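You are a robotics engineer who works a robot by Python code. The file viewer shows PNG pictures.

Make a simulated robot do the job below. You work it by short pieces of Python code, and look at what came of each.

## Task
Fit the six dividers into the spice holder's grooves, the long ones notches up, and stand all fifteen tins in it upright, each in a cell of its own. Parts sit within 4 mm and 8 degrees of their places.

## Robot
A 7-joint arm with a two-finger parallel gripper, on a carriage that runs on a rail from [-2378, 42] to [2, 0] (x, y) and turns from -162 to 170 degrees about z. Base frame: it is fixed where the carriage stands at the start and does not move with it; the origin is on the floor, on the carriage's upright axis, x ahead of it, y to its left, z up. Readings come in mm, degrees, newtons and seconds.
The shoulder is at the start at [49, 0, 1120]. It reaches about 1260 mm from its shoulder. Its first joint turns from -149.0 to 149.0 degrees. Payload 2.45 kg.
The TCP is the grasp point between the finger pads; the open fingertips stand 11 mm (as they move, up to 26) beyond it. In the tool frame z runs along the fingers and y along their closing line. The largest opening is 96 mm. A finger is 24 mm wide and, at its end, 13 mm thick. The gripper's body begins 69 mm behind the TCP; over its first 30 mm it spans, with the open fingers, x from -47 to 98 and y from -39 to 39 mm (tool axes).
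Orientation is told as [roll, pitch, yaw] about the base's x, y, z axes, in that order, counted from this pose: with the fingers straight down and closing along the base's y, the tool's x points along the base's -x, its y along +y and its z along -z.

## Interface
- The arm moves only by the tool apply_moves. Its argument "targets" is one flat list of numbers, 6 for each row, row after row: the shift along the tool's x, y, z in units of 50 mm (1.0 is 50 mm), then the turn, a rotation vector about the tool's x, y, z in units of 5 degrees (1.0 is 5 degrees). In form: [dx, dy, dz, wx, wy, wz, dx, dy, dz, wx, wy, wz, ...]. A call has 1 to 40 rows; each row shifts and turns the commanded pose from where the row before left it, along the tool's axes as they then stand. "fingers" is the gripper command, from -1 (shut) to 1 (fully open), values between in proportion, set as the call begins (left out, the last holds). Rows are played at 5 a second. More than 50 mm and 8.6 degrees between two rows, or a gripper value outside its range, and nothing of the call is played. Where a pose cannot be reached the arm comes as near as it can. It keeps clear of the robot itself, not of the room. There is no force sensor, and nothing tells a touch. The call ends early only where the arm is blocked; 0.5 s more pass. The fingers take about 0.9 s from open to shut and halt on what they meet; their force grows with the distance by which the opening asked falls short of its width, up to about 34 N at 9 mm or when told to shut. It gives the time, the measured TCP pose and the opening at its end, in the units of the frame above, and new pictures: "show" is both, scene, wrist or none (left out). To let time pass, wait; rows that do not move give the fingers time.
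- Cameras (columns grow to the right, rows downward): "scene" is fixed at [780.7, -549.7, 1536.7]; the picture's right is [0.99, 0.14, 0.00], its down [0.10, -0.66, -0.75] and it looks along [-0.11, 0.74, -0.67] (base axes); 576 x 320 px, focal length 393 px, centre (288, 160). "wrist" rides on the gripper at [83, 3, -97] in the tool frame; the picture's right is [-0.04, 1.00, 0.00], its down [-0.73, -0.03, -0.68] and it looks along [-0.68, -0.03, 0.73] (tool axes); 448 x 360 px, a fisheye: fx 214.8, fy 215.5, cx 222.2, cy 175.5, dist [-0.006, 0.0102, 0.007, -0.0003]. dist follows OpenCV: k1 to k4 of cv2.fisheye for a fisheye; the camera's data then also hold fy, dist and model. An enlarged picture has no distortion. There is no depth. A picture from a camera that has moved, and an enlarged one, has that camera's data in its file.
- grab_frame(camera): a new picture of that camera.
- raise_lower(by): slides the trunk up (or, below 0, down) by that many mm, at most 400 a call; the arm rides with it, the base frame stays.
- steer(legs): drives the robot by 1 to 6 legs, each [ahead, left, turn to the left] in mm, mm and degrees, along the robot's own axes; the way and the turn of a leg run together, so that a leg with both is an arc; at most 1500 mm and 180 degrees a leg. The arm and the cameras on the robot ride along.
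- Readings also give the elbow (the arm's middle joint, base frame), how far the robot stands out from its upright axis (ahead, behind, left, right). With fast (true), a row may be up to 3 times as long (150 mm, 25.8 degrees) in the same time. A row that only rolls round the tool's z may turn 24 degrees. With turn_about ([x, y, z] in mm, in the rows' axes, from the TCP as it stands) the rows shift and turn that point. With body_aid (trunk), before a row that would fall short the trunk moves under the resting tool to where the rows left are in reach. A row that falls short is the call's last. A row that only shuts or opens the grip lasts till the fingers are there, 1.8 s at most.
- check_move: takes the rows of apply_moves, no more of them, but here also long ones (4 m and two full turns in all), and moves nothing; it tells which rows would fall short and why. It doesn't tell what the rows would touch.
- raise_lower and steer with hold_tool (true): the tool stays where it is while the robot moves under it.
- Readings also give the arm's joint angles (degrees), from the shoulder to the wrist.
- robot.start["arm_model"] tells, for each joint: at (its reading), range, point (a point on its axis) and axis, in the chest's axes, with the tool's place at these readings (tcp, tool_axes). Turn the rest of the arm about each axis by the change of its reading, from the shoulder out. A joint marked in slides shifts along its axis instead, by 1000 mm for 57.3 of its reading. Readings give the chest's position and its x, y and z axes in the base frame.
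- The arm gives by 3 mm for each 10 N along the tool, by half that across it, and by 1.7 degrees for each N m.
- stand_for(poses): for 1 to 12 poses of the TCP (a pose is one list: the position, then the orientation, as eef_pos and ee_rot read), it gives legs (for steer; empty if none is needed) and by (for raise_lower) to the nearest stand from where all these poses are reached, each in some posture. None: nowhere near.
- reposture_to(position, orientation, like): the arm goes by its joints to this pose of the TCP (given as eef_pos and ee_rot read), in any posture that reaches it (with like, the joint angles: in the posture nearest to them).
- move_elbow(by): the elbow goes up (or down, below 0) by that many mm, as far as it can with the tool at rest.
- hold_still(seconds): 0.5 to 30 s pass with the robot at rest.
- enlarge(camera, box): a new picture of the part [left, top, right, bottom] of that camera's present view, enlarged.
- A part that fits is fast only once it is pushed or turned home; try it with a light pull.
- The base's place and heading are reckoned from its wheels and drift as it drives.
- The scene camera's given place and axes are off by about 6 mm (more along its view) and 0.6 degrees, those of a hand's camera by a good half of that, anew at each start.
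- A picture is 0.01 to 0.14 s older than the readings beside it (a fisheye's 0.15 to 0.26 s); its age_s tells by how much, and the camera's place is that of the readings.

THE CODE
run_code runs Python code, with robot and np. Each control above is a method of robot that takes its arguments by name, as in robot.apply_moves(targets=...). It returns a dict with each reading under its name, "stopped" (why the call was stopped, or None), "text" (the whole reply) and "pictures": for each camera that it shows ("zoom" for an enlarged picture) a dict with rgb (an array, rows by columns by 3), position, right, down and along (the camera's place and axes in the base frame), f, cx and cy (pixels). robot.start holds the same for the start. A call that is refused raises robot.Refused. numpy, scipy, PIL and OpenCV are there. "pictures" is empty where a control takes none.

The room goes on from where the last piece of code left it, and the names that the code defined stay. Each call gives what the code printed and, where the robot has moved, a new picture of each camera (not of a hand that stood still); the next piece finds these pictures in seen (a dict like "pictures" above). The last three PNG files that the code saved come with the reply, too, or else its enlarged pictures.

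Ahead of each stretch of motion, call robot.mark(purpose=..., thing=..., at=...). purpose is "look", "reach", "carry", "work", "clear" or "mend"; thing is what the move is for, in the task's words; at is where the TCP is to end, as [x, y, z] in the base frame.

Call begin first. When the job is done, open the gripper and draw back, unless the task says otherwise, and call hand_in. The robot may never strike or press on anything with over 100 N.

Request:
begin()

```text
The code runs in /workdir/runs/start0.
clock: 0.0
eef_pos: [909.9, 78.3, 1172.6]
ee_rot: [0.0, 0.0, 0.1]
finger_gap: 96.5
joint angles: [-5.1, 107.3, 10.0, 15.5, 0.0, -107.3, 5.1]
elbow: [814.7, 69.6, 1359.7]
trunk travel left (down, up): [-625.0, 85.0]
robot x, y, heading: [-2.5, -0.5, -0.0]
stands out: [958.0, 2589.0, 316.0, 219.0]
chest position: [-0.9, 1.1, 1119.3]
chest axes: [[1.0, 0.0, 0.0], [0.0, 1.0, 0.0], [0.0, 0.0, 1.0]]
at 0 s; pictures: scene, wrist
```

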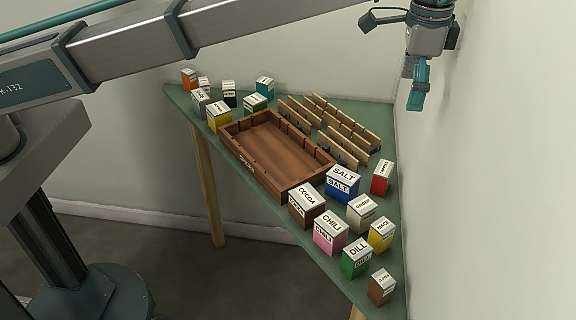

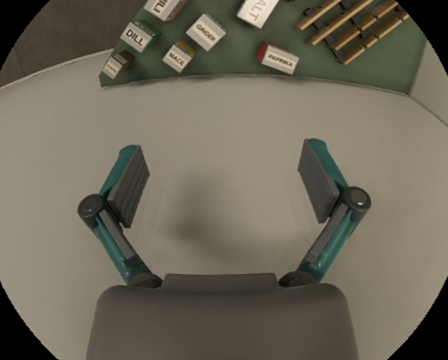

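```python
import json, os
from PIL import Image
print(robot.start.keys())
for k,v in robot.start.items():
    if k!='pictures': print(k, v)
for c,p in robot.start['pictures'].items():
    print(c,{k:v for k,v in p.items() if k!='rgb'})
print([m for m in dir(robot) if not m.startswith('_')])
z=robot.enlarge(camera='scene',box=[160,55,420,320])
print(z['text']); p=z['pictures']['zoom']; print({k:v for k,v in p.items() if k!='rgb'}, p['rgb'].shape)
```

```text
dict_keys(['stopped', 'text', 'clock', 'eef_pos', 'ee_rot', 'finger_gap', 'joint angles', 'elbow', 'trunk travel left (down, up)', 'robot x, y, heading', 'stands out', 'chest position', 'chest axes', 'pictures', 'arm_model'])
stopped None
text clock: 0.0
eef_pos: [909.9, 78.3, 1172.6]
ee_rot: [0.0, 0.0, 0.1]
finger_gap: 96.5
joint angles: [-5.1, 107.3, 10.0, 15.5, 0.0, -107.3, 5.1]
elbow: [814.7, 69.6, 1359.7]
trunk travel left (down, up): [-625.0, 85.0]
robot x, y, heading: [-2.5, -0.5, -0.0]
stands out: [958.0, 2589.0, 316.0, 219.0]
chest position: [-0.9, 1.1, 1119.3]
chest axes: [[1.0, 0.0, 0.0], [0.0, 1.0, 0.0], [0.0, 0.0, 1.0]]
clock 0.0
eef_pos [909.9, 78.3, 1172.6]
ee_rot [0.0, 0.0, 0.1]
finger_gap 96.5
joint angles [-5.1, 107.3, 10.0, 15.5, 0.0, -107.3, 5.1]
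elbow [814.7, 69.6, 1359.7]
trunk travel left (down, up) [-625.0, 85.0]
robot x, y, heading [-2.5, -0.5, -0.0]
stands out [958.0, 2589.0, 316.0, 219.0]
chest position [-0.9, 1.1, 1119.3]
chest axes [[1.0, 0.0, 0.0], [0.0, 1.0, 0.0], [0.0, 0.0, 1.0]]
arm_model {'at': [-5.11, 107.28, 10.0, 15.52, 0.0, -107.28, 5.11], 'range': [[-147.0, 147.0], [38.0, 138.0], [0.0, 17.0], [0.0, 17.0], [-164.0, 164.0], [-115.0, 115.0], [-172.0, 172.0]], 'point': [[50.0, 0.0, -130.0], [50.0, 0.0, 0.0], [539.4, 43.7, 152.9], [816.0, 68.4, 239.2], [816.0, 68.4, 239.2], [911.1, 76.9, 268.9], [911.1, 76.9, 203.9]], 'axis': [[0.0, 0.0, -1.0], [0.089, -0.996, 0.0], [0.9511, 0.085, 0.297], [0.9511, 0.085, 0.297], [0.9511, 0.085, 0.297], [0.089, -0.996, 0.0001], [0.0, -0.0001, -1.0]], 'slides': [False, False, True, True, False, False, False], 'tcp': [911.1, 76.9, 52.3], 'tool_axes': [[-1.0, 0.0, 0.0], [0.0, 1.0, -0.0001], [0.0, -0.0001, -1.0]]}
scene {'position': array([ 780.7, -549.7, 1536.7]), 'right': array([0.9895, 0.1446, 0.    ]), 'down': array([ 0.0963, -0.6595, -0.7455]), 'along': array([-0.1078,  0.7377, -0.6665]), 'f': 392.9, 'cx': 288.0, 'cy': 160.0, 'age_s': 0.038}
wrist {'position': array([ 827. ,   80.6, 1269.5]), 'right': array([3.750e-02, 9.993e-01, 1.000e-04]), 'down': array([ 0.7336, -0.0276,  0.679 ]), 'along': array([ 0.6786, -0.0253, -0.7341]), 'f': 214.8, 'cx': 222.2, 'cy': 175.5, 'fy': 215.5, 'dist': array([-0.006 ,  0.0102,  0.007 , -0.0003]), 'model': 'fisheye', 'age_s': 0.215}
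['Refused', 'start']
1.21 times; it has an f, cx and cy of its own
{'position': array([ 780.7, -549.7, 1536.7]), 'right': array([0.9895, 0.1446, 0.    ]), 'down': array([ 0.0963, -0.6595, -0.7455]), 'along': array([-0.1078,  0.7377, -0.6665]), 'f': 474.5, 'cx': 285.6, 'cy': 126.8, 'age_s': 0.038} (320, 576, 3)
at 0 s; pictures: 002_zoom.png
```

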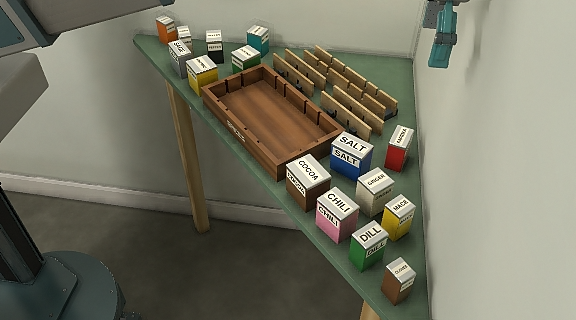

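```python
def zoom(cam,box,name=None,scale=2):
    z=robot.enlarge(camera=cam,box=box); p=z['pictures']['zoom']
    if name:
        im=Image.fromarray(p['rgb']); im=im.resize((im.width*scale,im.height*scale),Image.LANCZOS); im.save(name)
    return p
Z={}
Z['holder']=zoom('scene',[200,105,350,205],'a.png')
Z['rack']=zoom('scene',[265,85,395,175],'b.png')
Z['far']=zoom('scene',[170,62,290,138],'c.png')
```

```text
at 0 s; pictures: a.png, b.png, c.png
```

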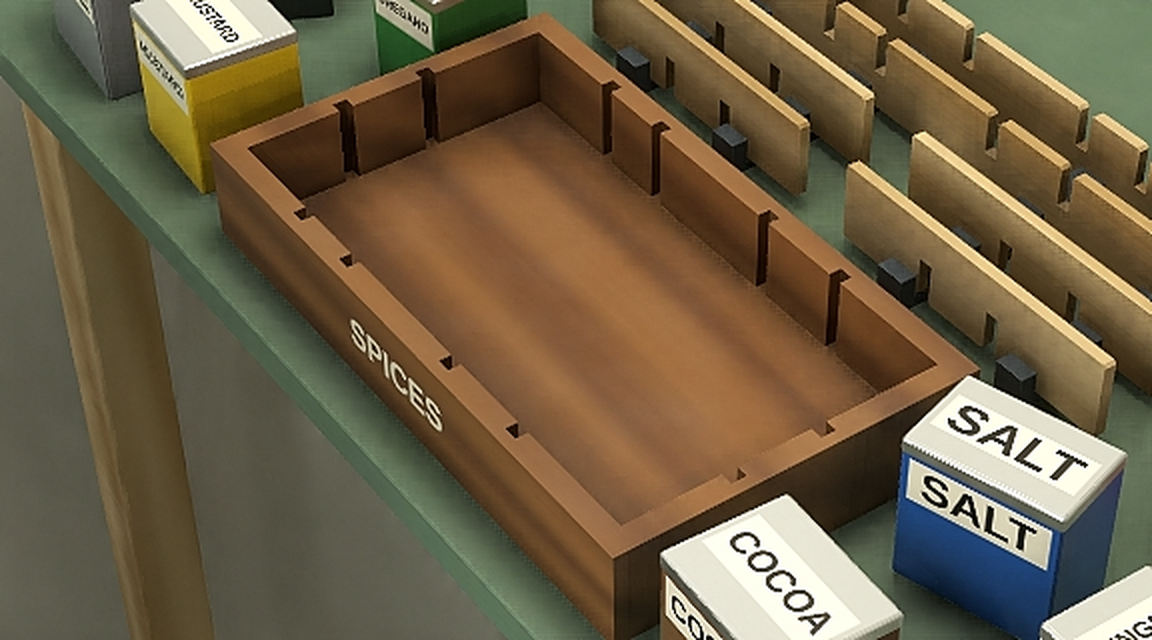

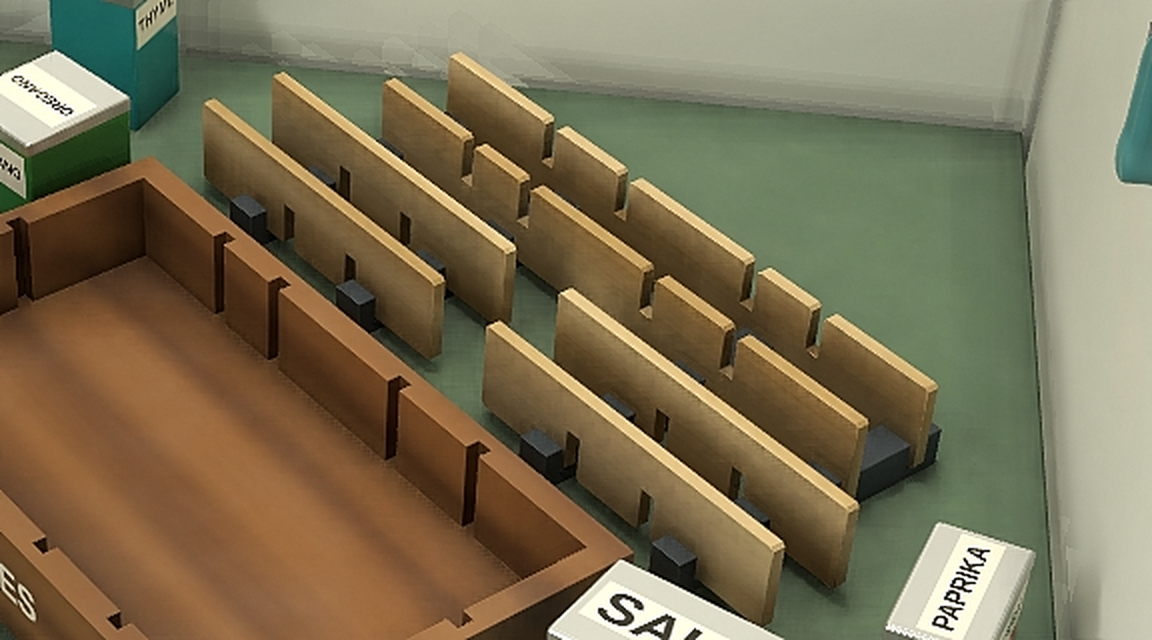

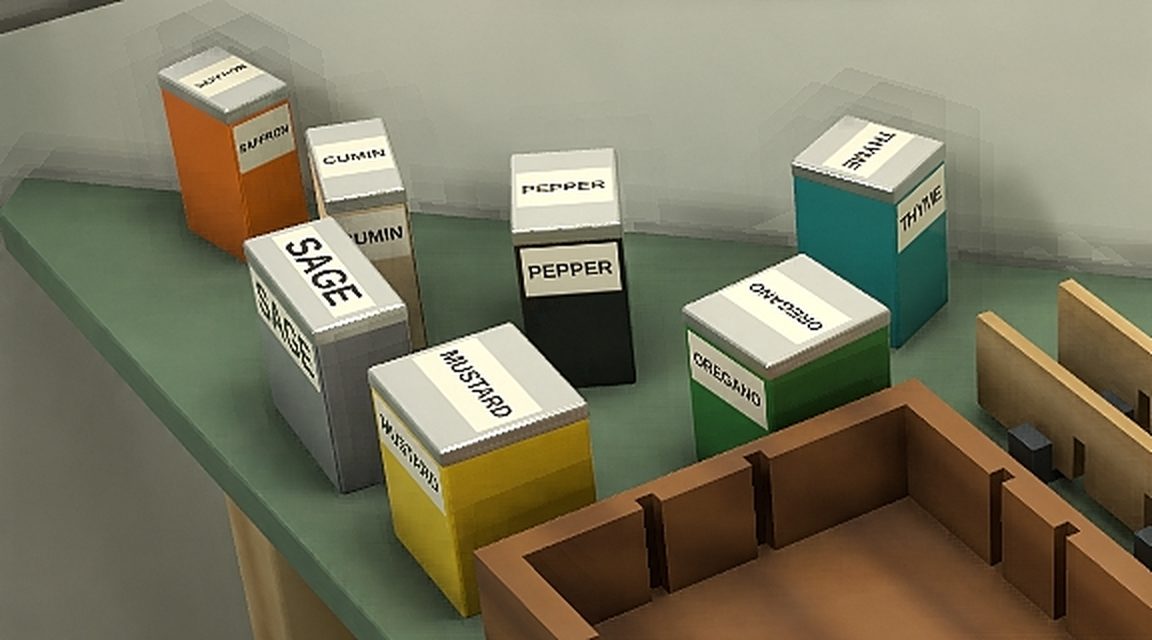

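```python
Z['near']=zoom('scene',[275,150,410,235],'a.png')
Z['near2']=zoom('scene',[280,225,425,310],'b.png')
Z['w0']=zoom('wrist',[90,0,448,110],'c.png')
for k,p in Z.items(): print(k,{k:v for k,v in p.items() if k!='rgb'}, p['rgb'].shape)
```

```text
holder {'position': array([ 780.7, -549.7, 1536.7]), 'right': array([0.9895, 0.1446, 0.    ]), 'down': array([ 0.0963, -0.6595, -0.7455]), 'along': array([-0.1078,  0.7377, -0.6665]), 'f': 1257.4, 'cx': 329.6, 'cy': 176.0, 'age_s': 0.038} (320, 576, 3)
rack {'position': array([ 780.7, -549.7, 1536.7]), 'right': array([0.9895, 0.1446, 0.    ]), 'down': array([ 0.0963, -0.6595, -0.7455]), 'along': array([-0.1078,  0.7377, -0.6665]), 'f': 1397.1, 'cx': 138.7, 'cy': 266.7, 'age_s': 0.038} (320, 576, 3)
far {'position': array([ 780.7, -549.7, 1536.7]), 'right': array([0.9895, 0.1446, 0.    ]), 'down': array([ 0.0963, -0.6595, -0.7455]), 'along': array([-0.1078,  0.7377, -0.6665]), 'f': 1654.5, 'cx': 532.2, 'cy': 412.6, 'age_s': 0.038} (320, 576, 3)
near {'position': array([ 780.7, -549.7, 1536.7]), 'right': array([0.9895, 0.1446, 0.    ]), 'down': array([ 0.0963, -0.6595, -0.7455]), 'along': array([-0.1078,  0.7377, -0.6665]), 'f': 1479.3, 'cx': 82.8, 'cy': 37.6, 'age_s': 0.038} (320, 576, 3)
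near2 {'position': array([ 780.7, -549.7, 1536.7]), 'right': array([0.9895, 0.1446, 0.    ]), 'down': array([ 0.0963, -0.6595, -0.7455]), 'along': array([-0.1078,  0.7377, -0.6665]), 'f': 1479.3, 'cx': 45.2, 'cy': -244.7, 'age_s': 0.038} (320, 576, 3)
w0 {'position': array([ 827. ,   80.6, 1269.5]), 'right': array([3.750e-02, 9.993e-01, 1.000e-04]), 'down': array([ 0.7336, -0.0276,  0.679 ]), 'along': array([ 0.6786, -0.0253, -0.7341]), 'f': 144.4, 'cx': 138.2, 'cy': 309.4, 'age_s': 0.215} (448, 448, 3)
at 0 s; pictures: a.png, b.png, c.png
```

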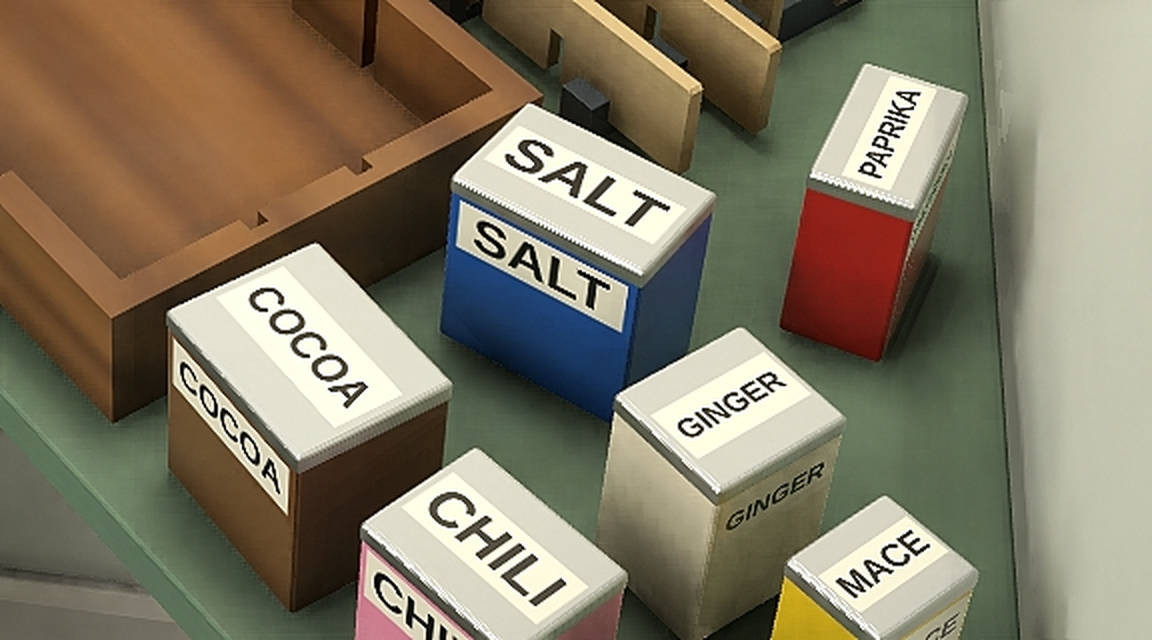

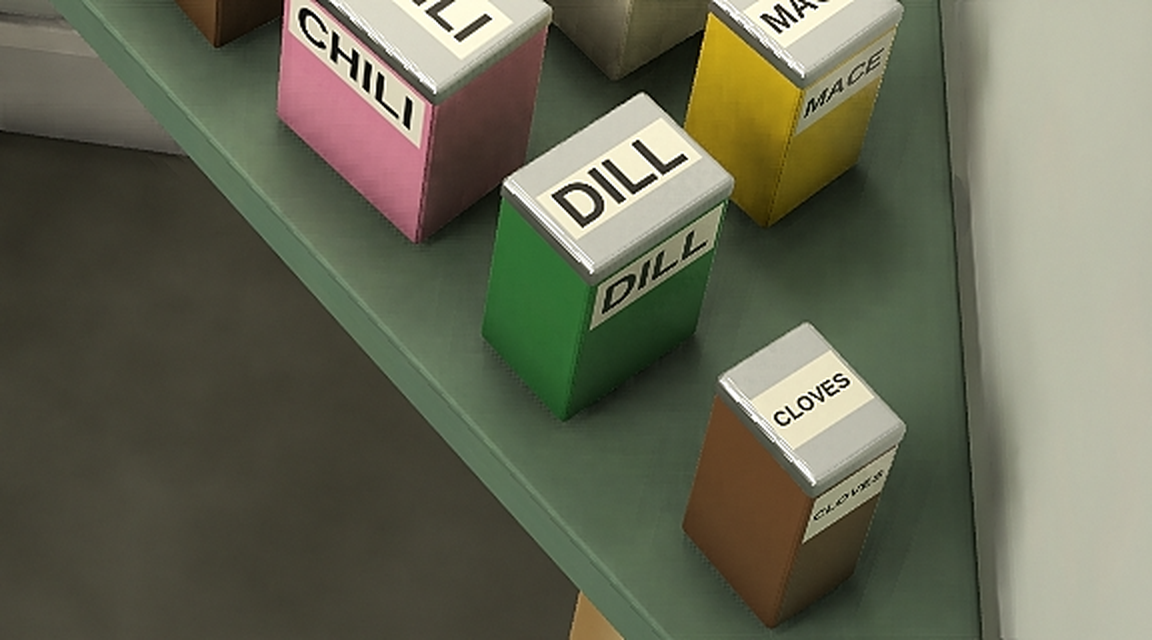

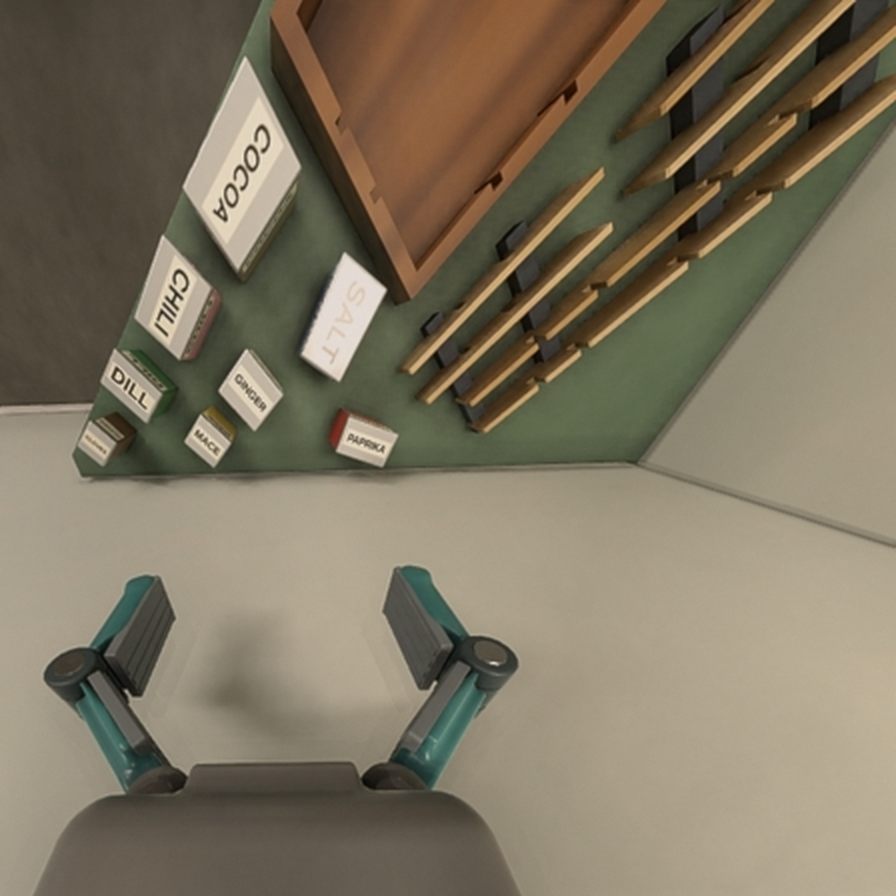

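```python
import cv2, pickle
from scipy.spatial.transform import Rotation as Rot
from scipy.optimize import least_squares
np.set_printoptions(precision=2,suppress=True,linewidth=160)
def camR(p):
    M=np.array([p['right'],p['down'],p['along']],float).T
    U,S,Vt=np.linalg.svd(M); return U@Vt
def ray(p,u,v):
    d=camR(p)@np.array([(u-p['cx'])/p['f'],(v-p['cy'])/p['f'],1.]); return np.array(p['position'],float),d/np.linalg.norm(d)
def tri(rays):
    A=np.zeros((3,3));b=np.zeros(3)
    for o,d in rays:
        M=np.eye(3)-np.outer(d,d);A+=M;b+=M@o
    X=np.linalg.solve(A,b)
    return X,[float(np.linalg.norm(np.cross(X-o,d))) for o,d in rays]
def onz(r,z):
    o,d=r; return o+d*(z-o[2])/d[2]
for nm,(k,a),b in [('holder corner',('holder',(980,372)),(413,291)),('paprika TL',('near',(868,63)),(364,466)),('table corner',('rack',(1024,131)),(637,463)),('cocoa',('near',(317,242)),(300,167)),('salt',('near',(530,102)),(386,290))]:
    print(nm,tri([ray(Z[k],a[0]/2,a[1]/2),ray(Z['w0'],b[0]/2,b[1]/2)]))
p=zoom('scene',[200,100,296,153.333]); print({k:v for k,v in p.items() if k!='rgb'}, p['rgb'].shape)
p=zoom('wrist',[200,0,274,74],'a.png'); print({k:v for k,v in p.items() if k!='rgb'}, p['rgb'].shape)
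p=zoom('wrist',[300,0,374,74],'b.png'); print({k:v for k,v in p.items() if k!='rgb'}, p['rgb'].shape)
```

```text
holder corner (array([794.9 , 210.77, 857.1 ]), [5.319790543255894, 5.319790543255859])
paprika TL (array([909.92, 170.99, 923.94]), [12.071720921508705, 12.071720921508598])
table corner (array([974.79, 635.34, 776.2 ]), [0.020232123008418663, 0.02023212300866158])
cocoa (array([730.49, 101.25, 886.43]), [2.823666566116462, 2.8236665661164495])
salt (array([792.85, 179.1 , 882.65]), [2.41760888802617, 2.4176088880261632])
{'position': array([ 780.7, -549.7, 1536.7]), 'right': array([0.99, 0.14, 0.  ]), 'down': array([ 0.1 , -0.66, -0.75]), 'along': array([-0.11,  0.74, -0.67]), 'f': 2357.6, 'cx': 528.0, 'cy': 360.1, 'age_s': 0.038} (320, 576, 3)
{'position': array([ 827. ,   80.6, 1269.5]), 'right': array([0.04, 1.  , 0.  ]), 'down': array([ 0.73, -0.03,  0.68]), 'along': array([ 0.68, -0.03, -0.73]), 'f': 781.8, 'cx': 150.9, 'cy': 846.9, 'age_s': 0.215} (448, 448, 3)
{'position': array([ 827. ,   80.6, 1269.5]), 'right': array([0.04, 1.  , 0.  ]), 'down': array([ 0.73, -0.03,  0.68]), 'along': array([ 0.68, -0.03, -0.73]), 'f': 548.6, 'cx': -211.3, 'cy': 741.9, 'age_s': 0.215} (448, 448, 3)
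at 0 s; pictures: a.png, b.png
```

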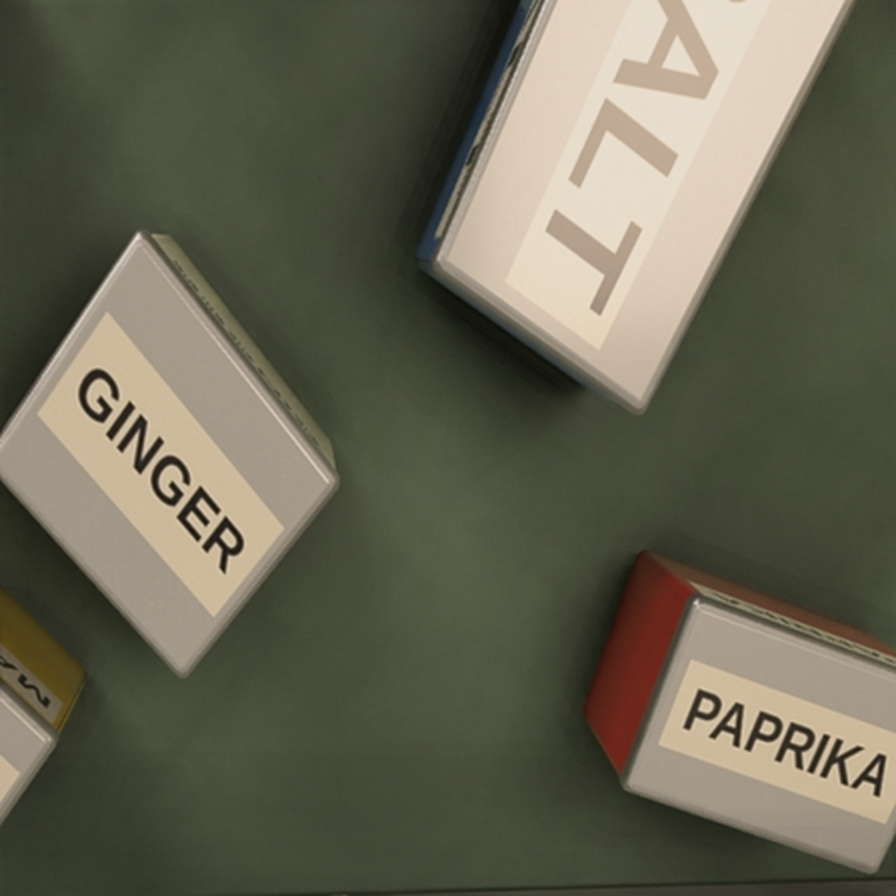

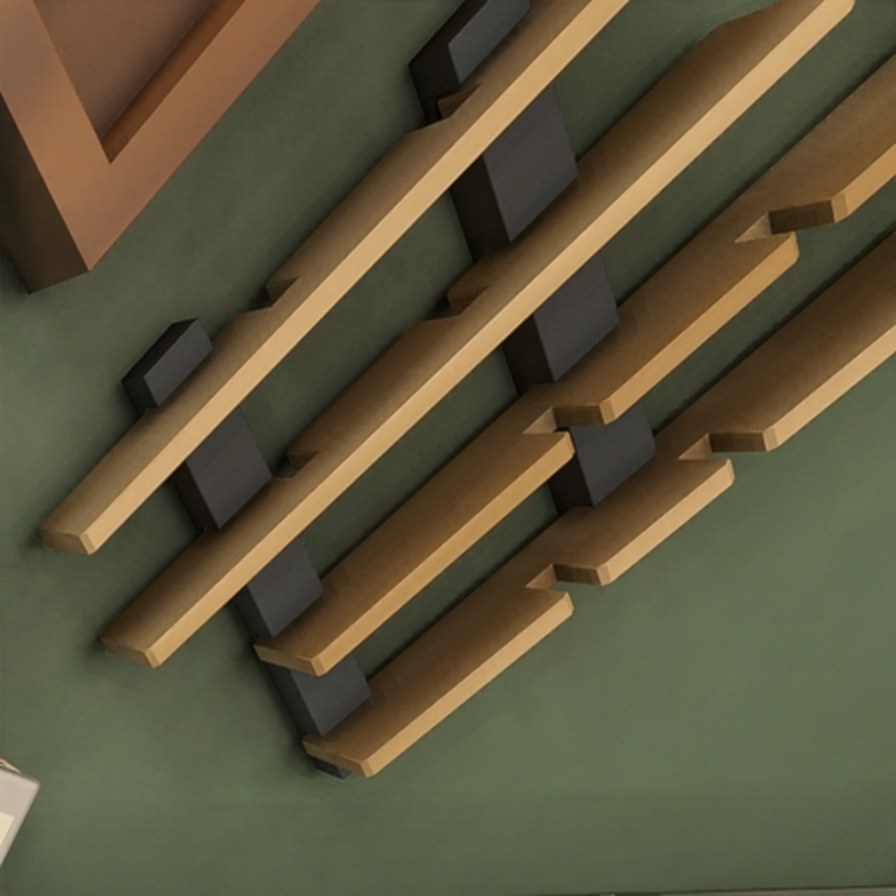

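```python
def tiles_scene(x0,y0,x1,y1):
    T=[];w,h=96,53.3333
    nx=int(np.ceil((x1-x0-w)/(w-4)))+1; ny=int(np.ceil((y1-y0-h)/(h-4)))+1
    for y in np.linspace(y0,y1-h,max(ny,1)):
        for x in np.linspace(x0,x1-w,max(nx,1)):
            T.append(zoom('scene',[float(x),float(y),float(x+w),float(y+h)]))
    return T
def tiles_wrist(x0,y0,x1,y1,s=74):
    T=[]
    nx=int(np.ceil((x1-x0-s)/(s-6)))+1; ny=int(np.ceil((y1-y0-s)/(s-6)))+1
    for y in np.linspace(y0,y1-s,max(ny,1)):
        for x in np.linspace(x0,x1-s,max(nx,1)):
            try: T.append(zoom('wrist',[float(x),float(y),float(x+s),float(y+s)]))
            except robot.Refused as e: print('ref',x,y,e)
    return T
import time
t=time.time()
S0=tiles_scene(160,60,420,320); print(len(S0),time.time()-t)
W0=tiles_wrist(90,0,420,100); print(len(W0),time.time()-t)
for p in W0: print(p['f'],p['cx'],p['cy'],p['along'])
g=zoom('scene',[340,0,490,120],'a.png')
r=robot.grab_frame(camera='scene'); print(r['text'])
```

```text
18 12.301550388336182
10 22.46266484260559
602.1 603.1 763.5 [ 0.68 -0.03 -0.73]
752.1 372.5 831.3 [ 0.68 -0.03 -0.73]
749.1 67.9 829.8 [ 0.68 -0.03 -0.73]
597.8 -160.3 761.5 [ 0.68 -0.03 -0.73]
286.7 -167.1 614.7 [ 0.68 -0.03 -0.73]
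734.4 651.7 723.9 [ 0.68 -0.03 -0.73]
892.1 386.7 774.1 [ 0.68 -0.03 -0.73]
889.0 53.0 773.0 [ 0.68 -0.03 -0.73]
729.4 -209.4 722.0 [ 0.68 -0.03 -0.73]
259.1 -107.8 555.4 [ 0.68 -0.03 -0.73]
taken
at 0 s; pictures: a.png
```

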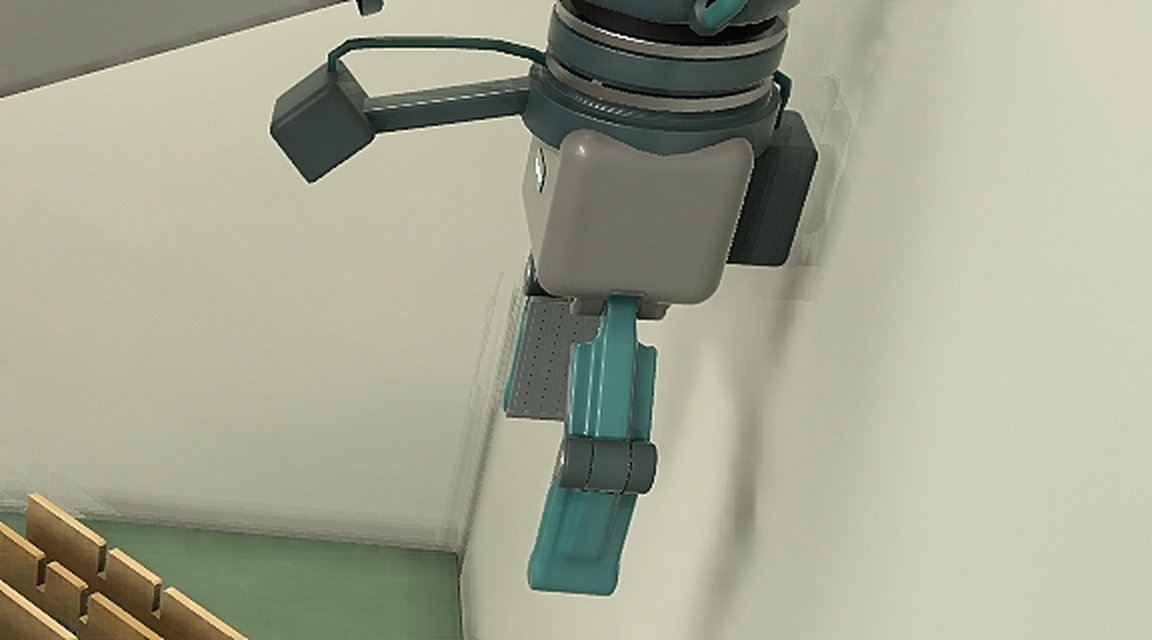

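```python
def toolR(rot):
    return Rot.from_euler('xyz',rot,degrees=True).as_matrix()@np.diag([-1.,1,-1])
class View:
    def __init__(s,tiles,kind,rd=None,name=''):
        s.tiles=tiles; s.kind=kind; s.name=name
        s.P0=np.array(tiles[0]['position'],float); s.R0=camR(tiles[0]); s.P=s.P0.copy(); s.R=s.R0.copy()
        if rd is not None:
            s.tcp=np.array(rd['eef_pos'],float); s.Rt=toolR(rd['ee_rot']); s.gap=rd['finger_gap']
    def norm(s,X):
        c=(X-s.P)@s.R
        return c[...,:2]/np.maximum(c[...,2:3],1e-6), c[...,2]
    def samp_n(s,n,ret_f=False):
        sh=n.shape[:-1]; n=n.reshape(-1,2); N=len(n)
        out=np.zeros((N,3),np.float32); best=np.zeros(N); bf=np.zeros(N)
        for p in s.tiles:
            H,W=p['rgb'].shape[:2]
            u=n[:,0]*p['f']+p['cx']-0.5; v=n[:,1]*p['f']+p['cy']-0.5
            m=np.minimum(np.minimum(u,W-1-u),np.minimum(v,H-1-v))
            sc=np.where(m>0,p['f']*(1+np.minimum(m,200)/2000)*np.where(m<3,0.1,1),0)
            k=np.where(sc>best)[0]
            if len(k)==0: continue
            img=p['rgb']
            uu=u[k];vv=v[k];i=np.floor(vv).astype(int);j=np.floor(uu).astype(int);a=(vv-i)[:,None];b=(uu-j)[:,None]
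            out[k]=(img[i,j]*(1-b)+img[i,j+1]*b)*(1-a)+(img[i+1,j]*(1-b)+img[i+1,j+1]*b)*a
            best[k]=sc[k]; bf[k]=p['f']
        if ret_f: return out.reshape(sh+(3,)),bf.reshape(sh)
        return out.reshape(sh+(3,))
    def samp(s,X):
        n,d=s.norm(X); o=s.samp_n(n); o[d<=1]=0; return o
    def rayn(s,n):
        d=s.R@np.array([n[0],n[1],1.]); return s.P,d/np.linalg.norm(d)
VS=View(S0,'scene',name='S0'); VW0=View(W0,'wrist',robot.start,'W0')
from PIL import ImageDraw
def ortho(V,O,ex,ey,xr,yr,res,name=None,grid=50,lines=None):
    O=np.array(O,float);ex=np.array(ex,float);ey=np.array(ey,float)
    xs=np.arange(xr[0],xr[1],res)+res/2; ys=np.arange(yr[1],yr[0],-res)-res/2
    X=O+xs[None,:,None]*ex+ys[:,None,None]*ey
    im=Image.fromarray(np.clip(V.samp(X),0,255).astype(np.uint8)); d=ImageDraw.Draw(im)
    if grid:
        for x in np.arange(np.ceil(xr[0]/grid)*grid,xr[1],grid):
            d.text(((x-xr[0])/res+2,2),'%g'%x,fill=(255,255,0))
            for y in np.arange(np.ceil(yr[0]/grid)*grid,yr[1],grid):
                a,b=(x-xr[0])/res,(yr[1]-y)/res; d.line([a-3,b,a+3,b],fill=(0,255,255)); d.line([a,b-3,a,b+3],fill=(0,255,255))
        for y in np.arange(np.ceil(yr[0]/grid)*grid,yr[1],grid): d.text((2,(yr[1]-y)/res),'%g'%y,fill=(255,255,0))
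    if name: im.save(name)
    return im
ortho(VS,[0,0,885],[1,0,0],[0,1,0],(330,1000),(-130,660),0.7,'a.png')
ortho(VW0,[0,0,885],[1,0,0],[0,1,0],(330,1000),(-130,660),0.7,'b.png')
```

```text
at 0 s; pictures: a.png, b.png
```

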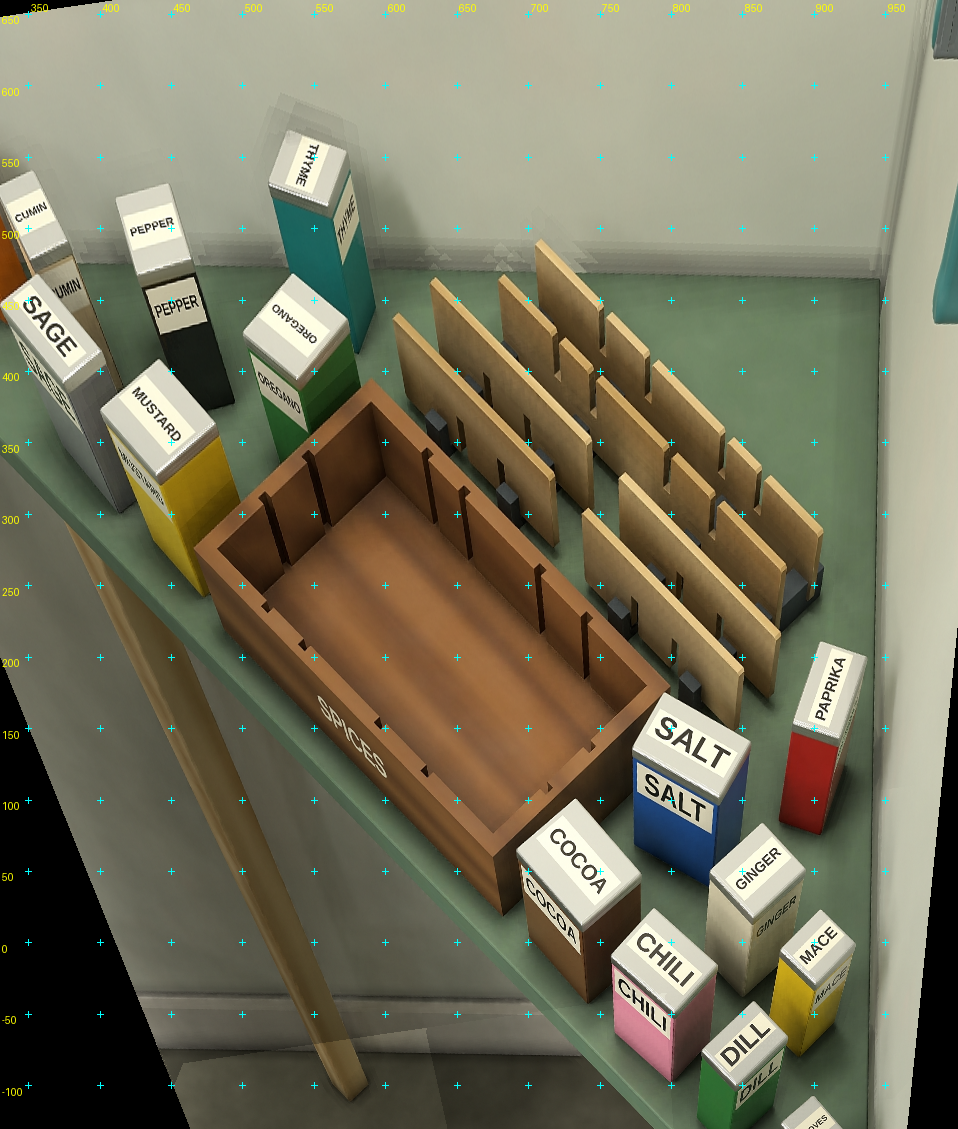

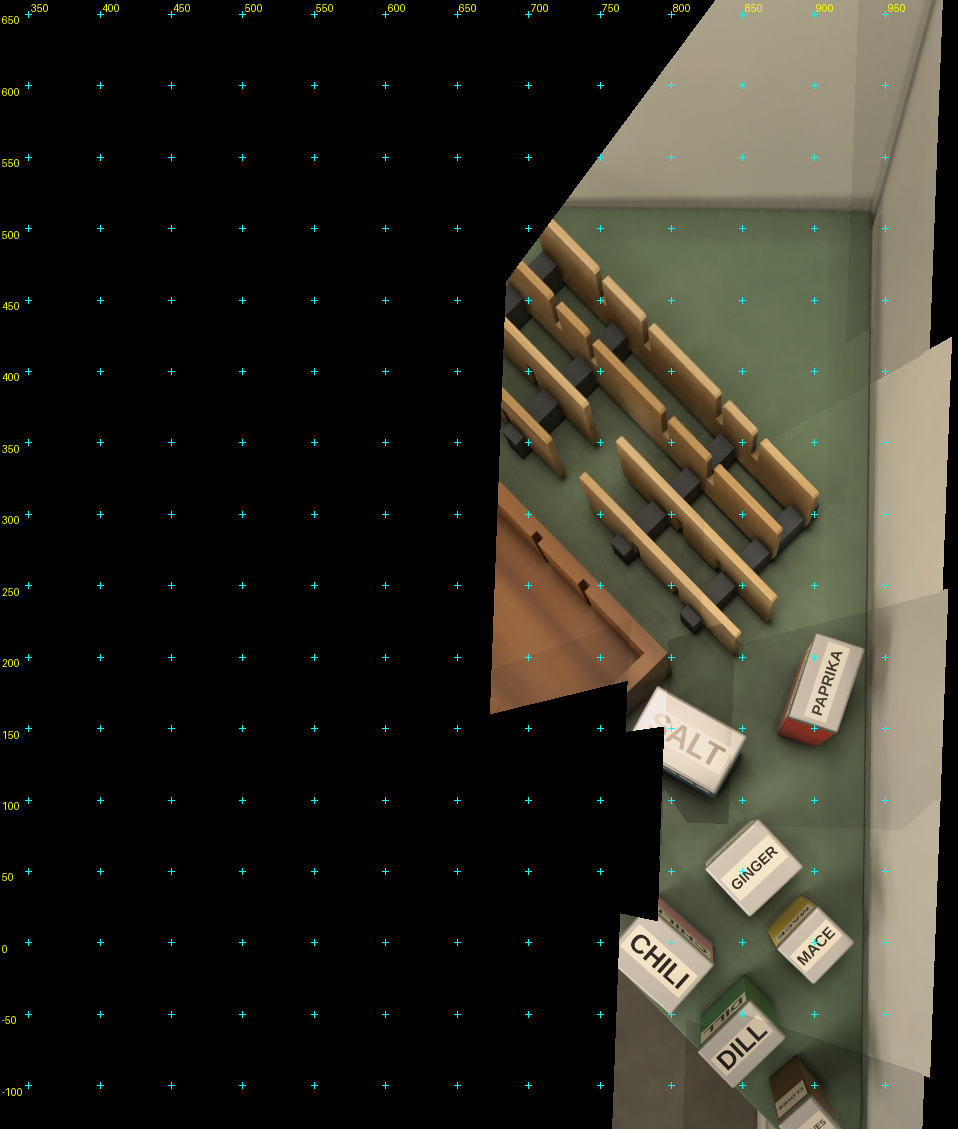

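```python
VW0.tiles.append(Z['w0'])
def R2(k,u,v): return ray(Z[k],u/2,v/2)
def zbelow(Xtop,r):
    o,d=r
    t=np.dot(Xtop[:2]-o[:2],d[:2])/np.dot(d[:2],d[:2]); return (o+t*d)[2]
for zt in (885,):
  for k,a,b in [('near',(299,459),(293,611)),('near2',(594,273),(566,421)),('near2',(816,487),(773,628)),('near2',(436,93),(418,244)),('far',(448,458),(467,616)),('far',(318,330),(343,492)),('far',(887,192),(897,349)),('far',(623,228),(635,383))]:
    X=onz(R2(k,*a),zt); print(k,X,zbelow(X,R2(k,*b)))
for zh in (850,855,860):
    P=[onz(R2('holder',*a),zh) for a in [(211,144),(546,12),(980,372),(614,557)]]
    Q=[onz(R2('holder',*a),zh) for a in [(248,148),(538,33),(935,364),(620,524)]]
    print(zh,np.array(P),[np.linalg.norm(P[i]-P[(i+1)%4]).round(1) for i in range(4)],[np.linalg.norm(Q[i]-Q[(i+1)%4]).round(1) for i in range(4)], zbelow(onz(R2('near',113,317),zh),R2('near',115,421)))
```

```text
near [737.42  12.72 885.  ] 814.8120065893949
near2 [ 845.56 -100.1   885.  ] 814.8972500862666
near2 [ 899.73 -152.99  885.  ] 816.233404878368
near2 [802.14 -49.06 885.  ] 814.6077382445316
far [442.64 325.47 885.  ] 817.6198907216029
far [375.05 394.24 885.  ] 814.5034872848621
far [557.66 515.41 885.  ] 814.7921695858149
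far [465.62 476.25 885.  ] 816.3927840404742
850 [[449.04 320.51 850.  ]
 [579.97 446.1  850.  ]
 [800.3  217.12 850.  ]
 [669.54  93.62 850.  ]] [np.float64(181.4), np.float64(317.8), np.float64(179.9), np.float64(316.4)] [np.float64(156.3), np.float64(290.9), np.float64(156.4), np.float64(291.2)] 800.2925352344245
855 [[451.45 314.18 855.  ]
 [581.43 438.85 855.  ]
 [800.16 211.53 855.  ]
 [670.35  88.93 855.  ]] [np.float64(180.1), np.float64(315.5), np.float64(178.6), np.float64(314.1)] [np.float64(155.2), np.float64(288.8), np.float64(155.3), np.float64(289.1)] 805.6544652239802
860 [[453.87 307.84 860.  ]
 [582.89 431.6  860.  ]
 [800.01 205.95 860.  ]
 [671.16  84.25 860.  ]] [np.float64(178.8), np.float64(313.1), np.float64(177.2), np.float64(311.8)] [np.float64(154.1), np.float64(286.7), np.float64(154.1), np.float64(286.9)] 811.0163952135358
at 0 s; pictures: none, as the robot has not moved
```

```python
def virt(V,Xc,half,name=None,size=(1000,700),up=(0,0,1),draw=None):
    Xc=np.array(Xc,float); a=Xc-V.P; D=np.linalg.norm(a); a/=D
    r=np.cross(a,up); r/=np.linalg.norm(r); dn=np.cross(a,r)
    W,H=size; s=2*half/W
    us=(np.arange(W)+.5-W/2)*s; vs=(np.arange(H)+.5-H/2)*s
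    X=Xc+us[None,:,None]*r+vs[:,None,None]*dn
    im=Image.fromarray(np.clip(V.samp(X),0,255).astype(np.uint8))
    def pj(Y):
        Y=np.atleast_2d(Y)-V.P; z=Y@a
        return np.stack([(Y@r)/z*D/s+W/2,(Y@dn)/z*D/s+H/2],-1)
    def bk(u,v):
        d=Xc+(u-W/2)*s*r+(v-H/2)*s*dn-V.P; return V.P,d/np.linalg.norm(d)
    if draw is not None:
        d=ImageDraw.Draw(im)
        for A,B in draw:
            q=pj(np.array([A,B])); d.line([q[0,0]-.5,q[0,1]-.5,q[1,0]-.5,q[1,1]-.5],fill=(0,255,255))
    if name: im.save(name)
    return im,pj,bk
_=virt(VS,[530,370,850],70,'a.png')
_=virt(VS,[830,260,840],80,'b.png')
_=virt(VW0,[790,270,850],110,'c.png',up=(0,1,0))
```

```text
at 0 s; pictures: a.png, b.png, c.png
```

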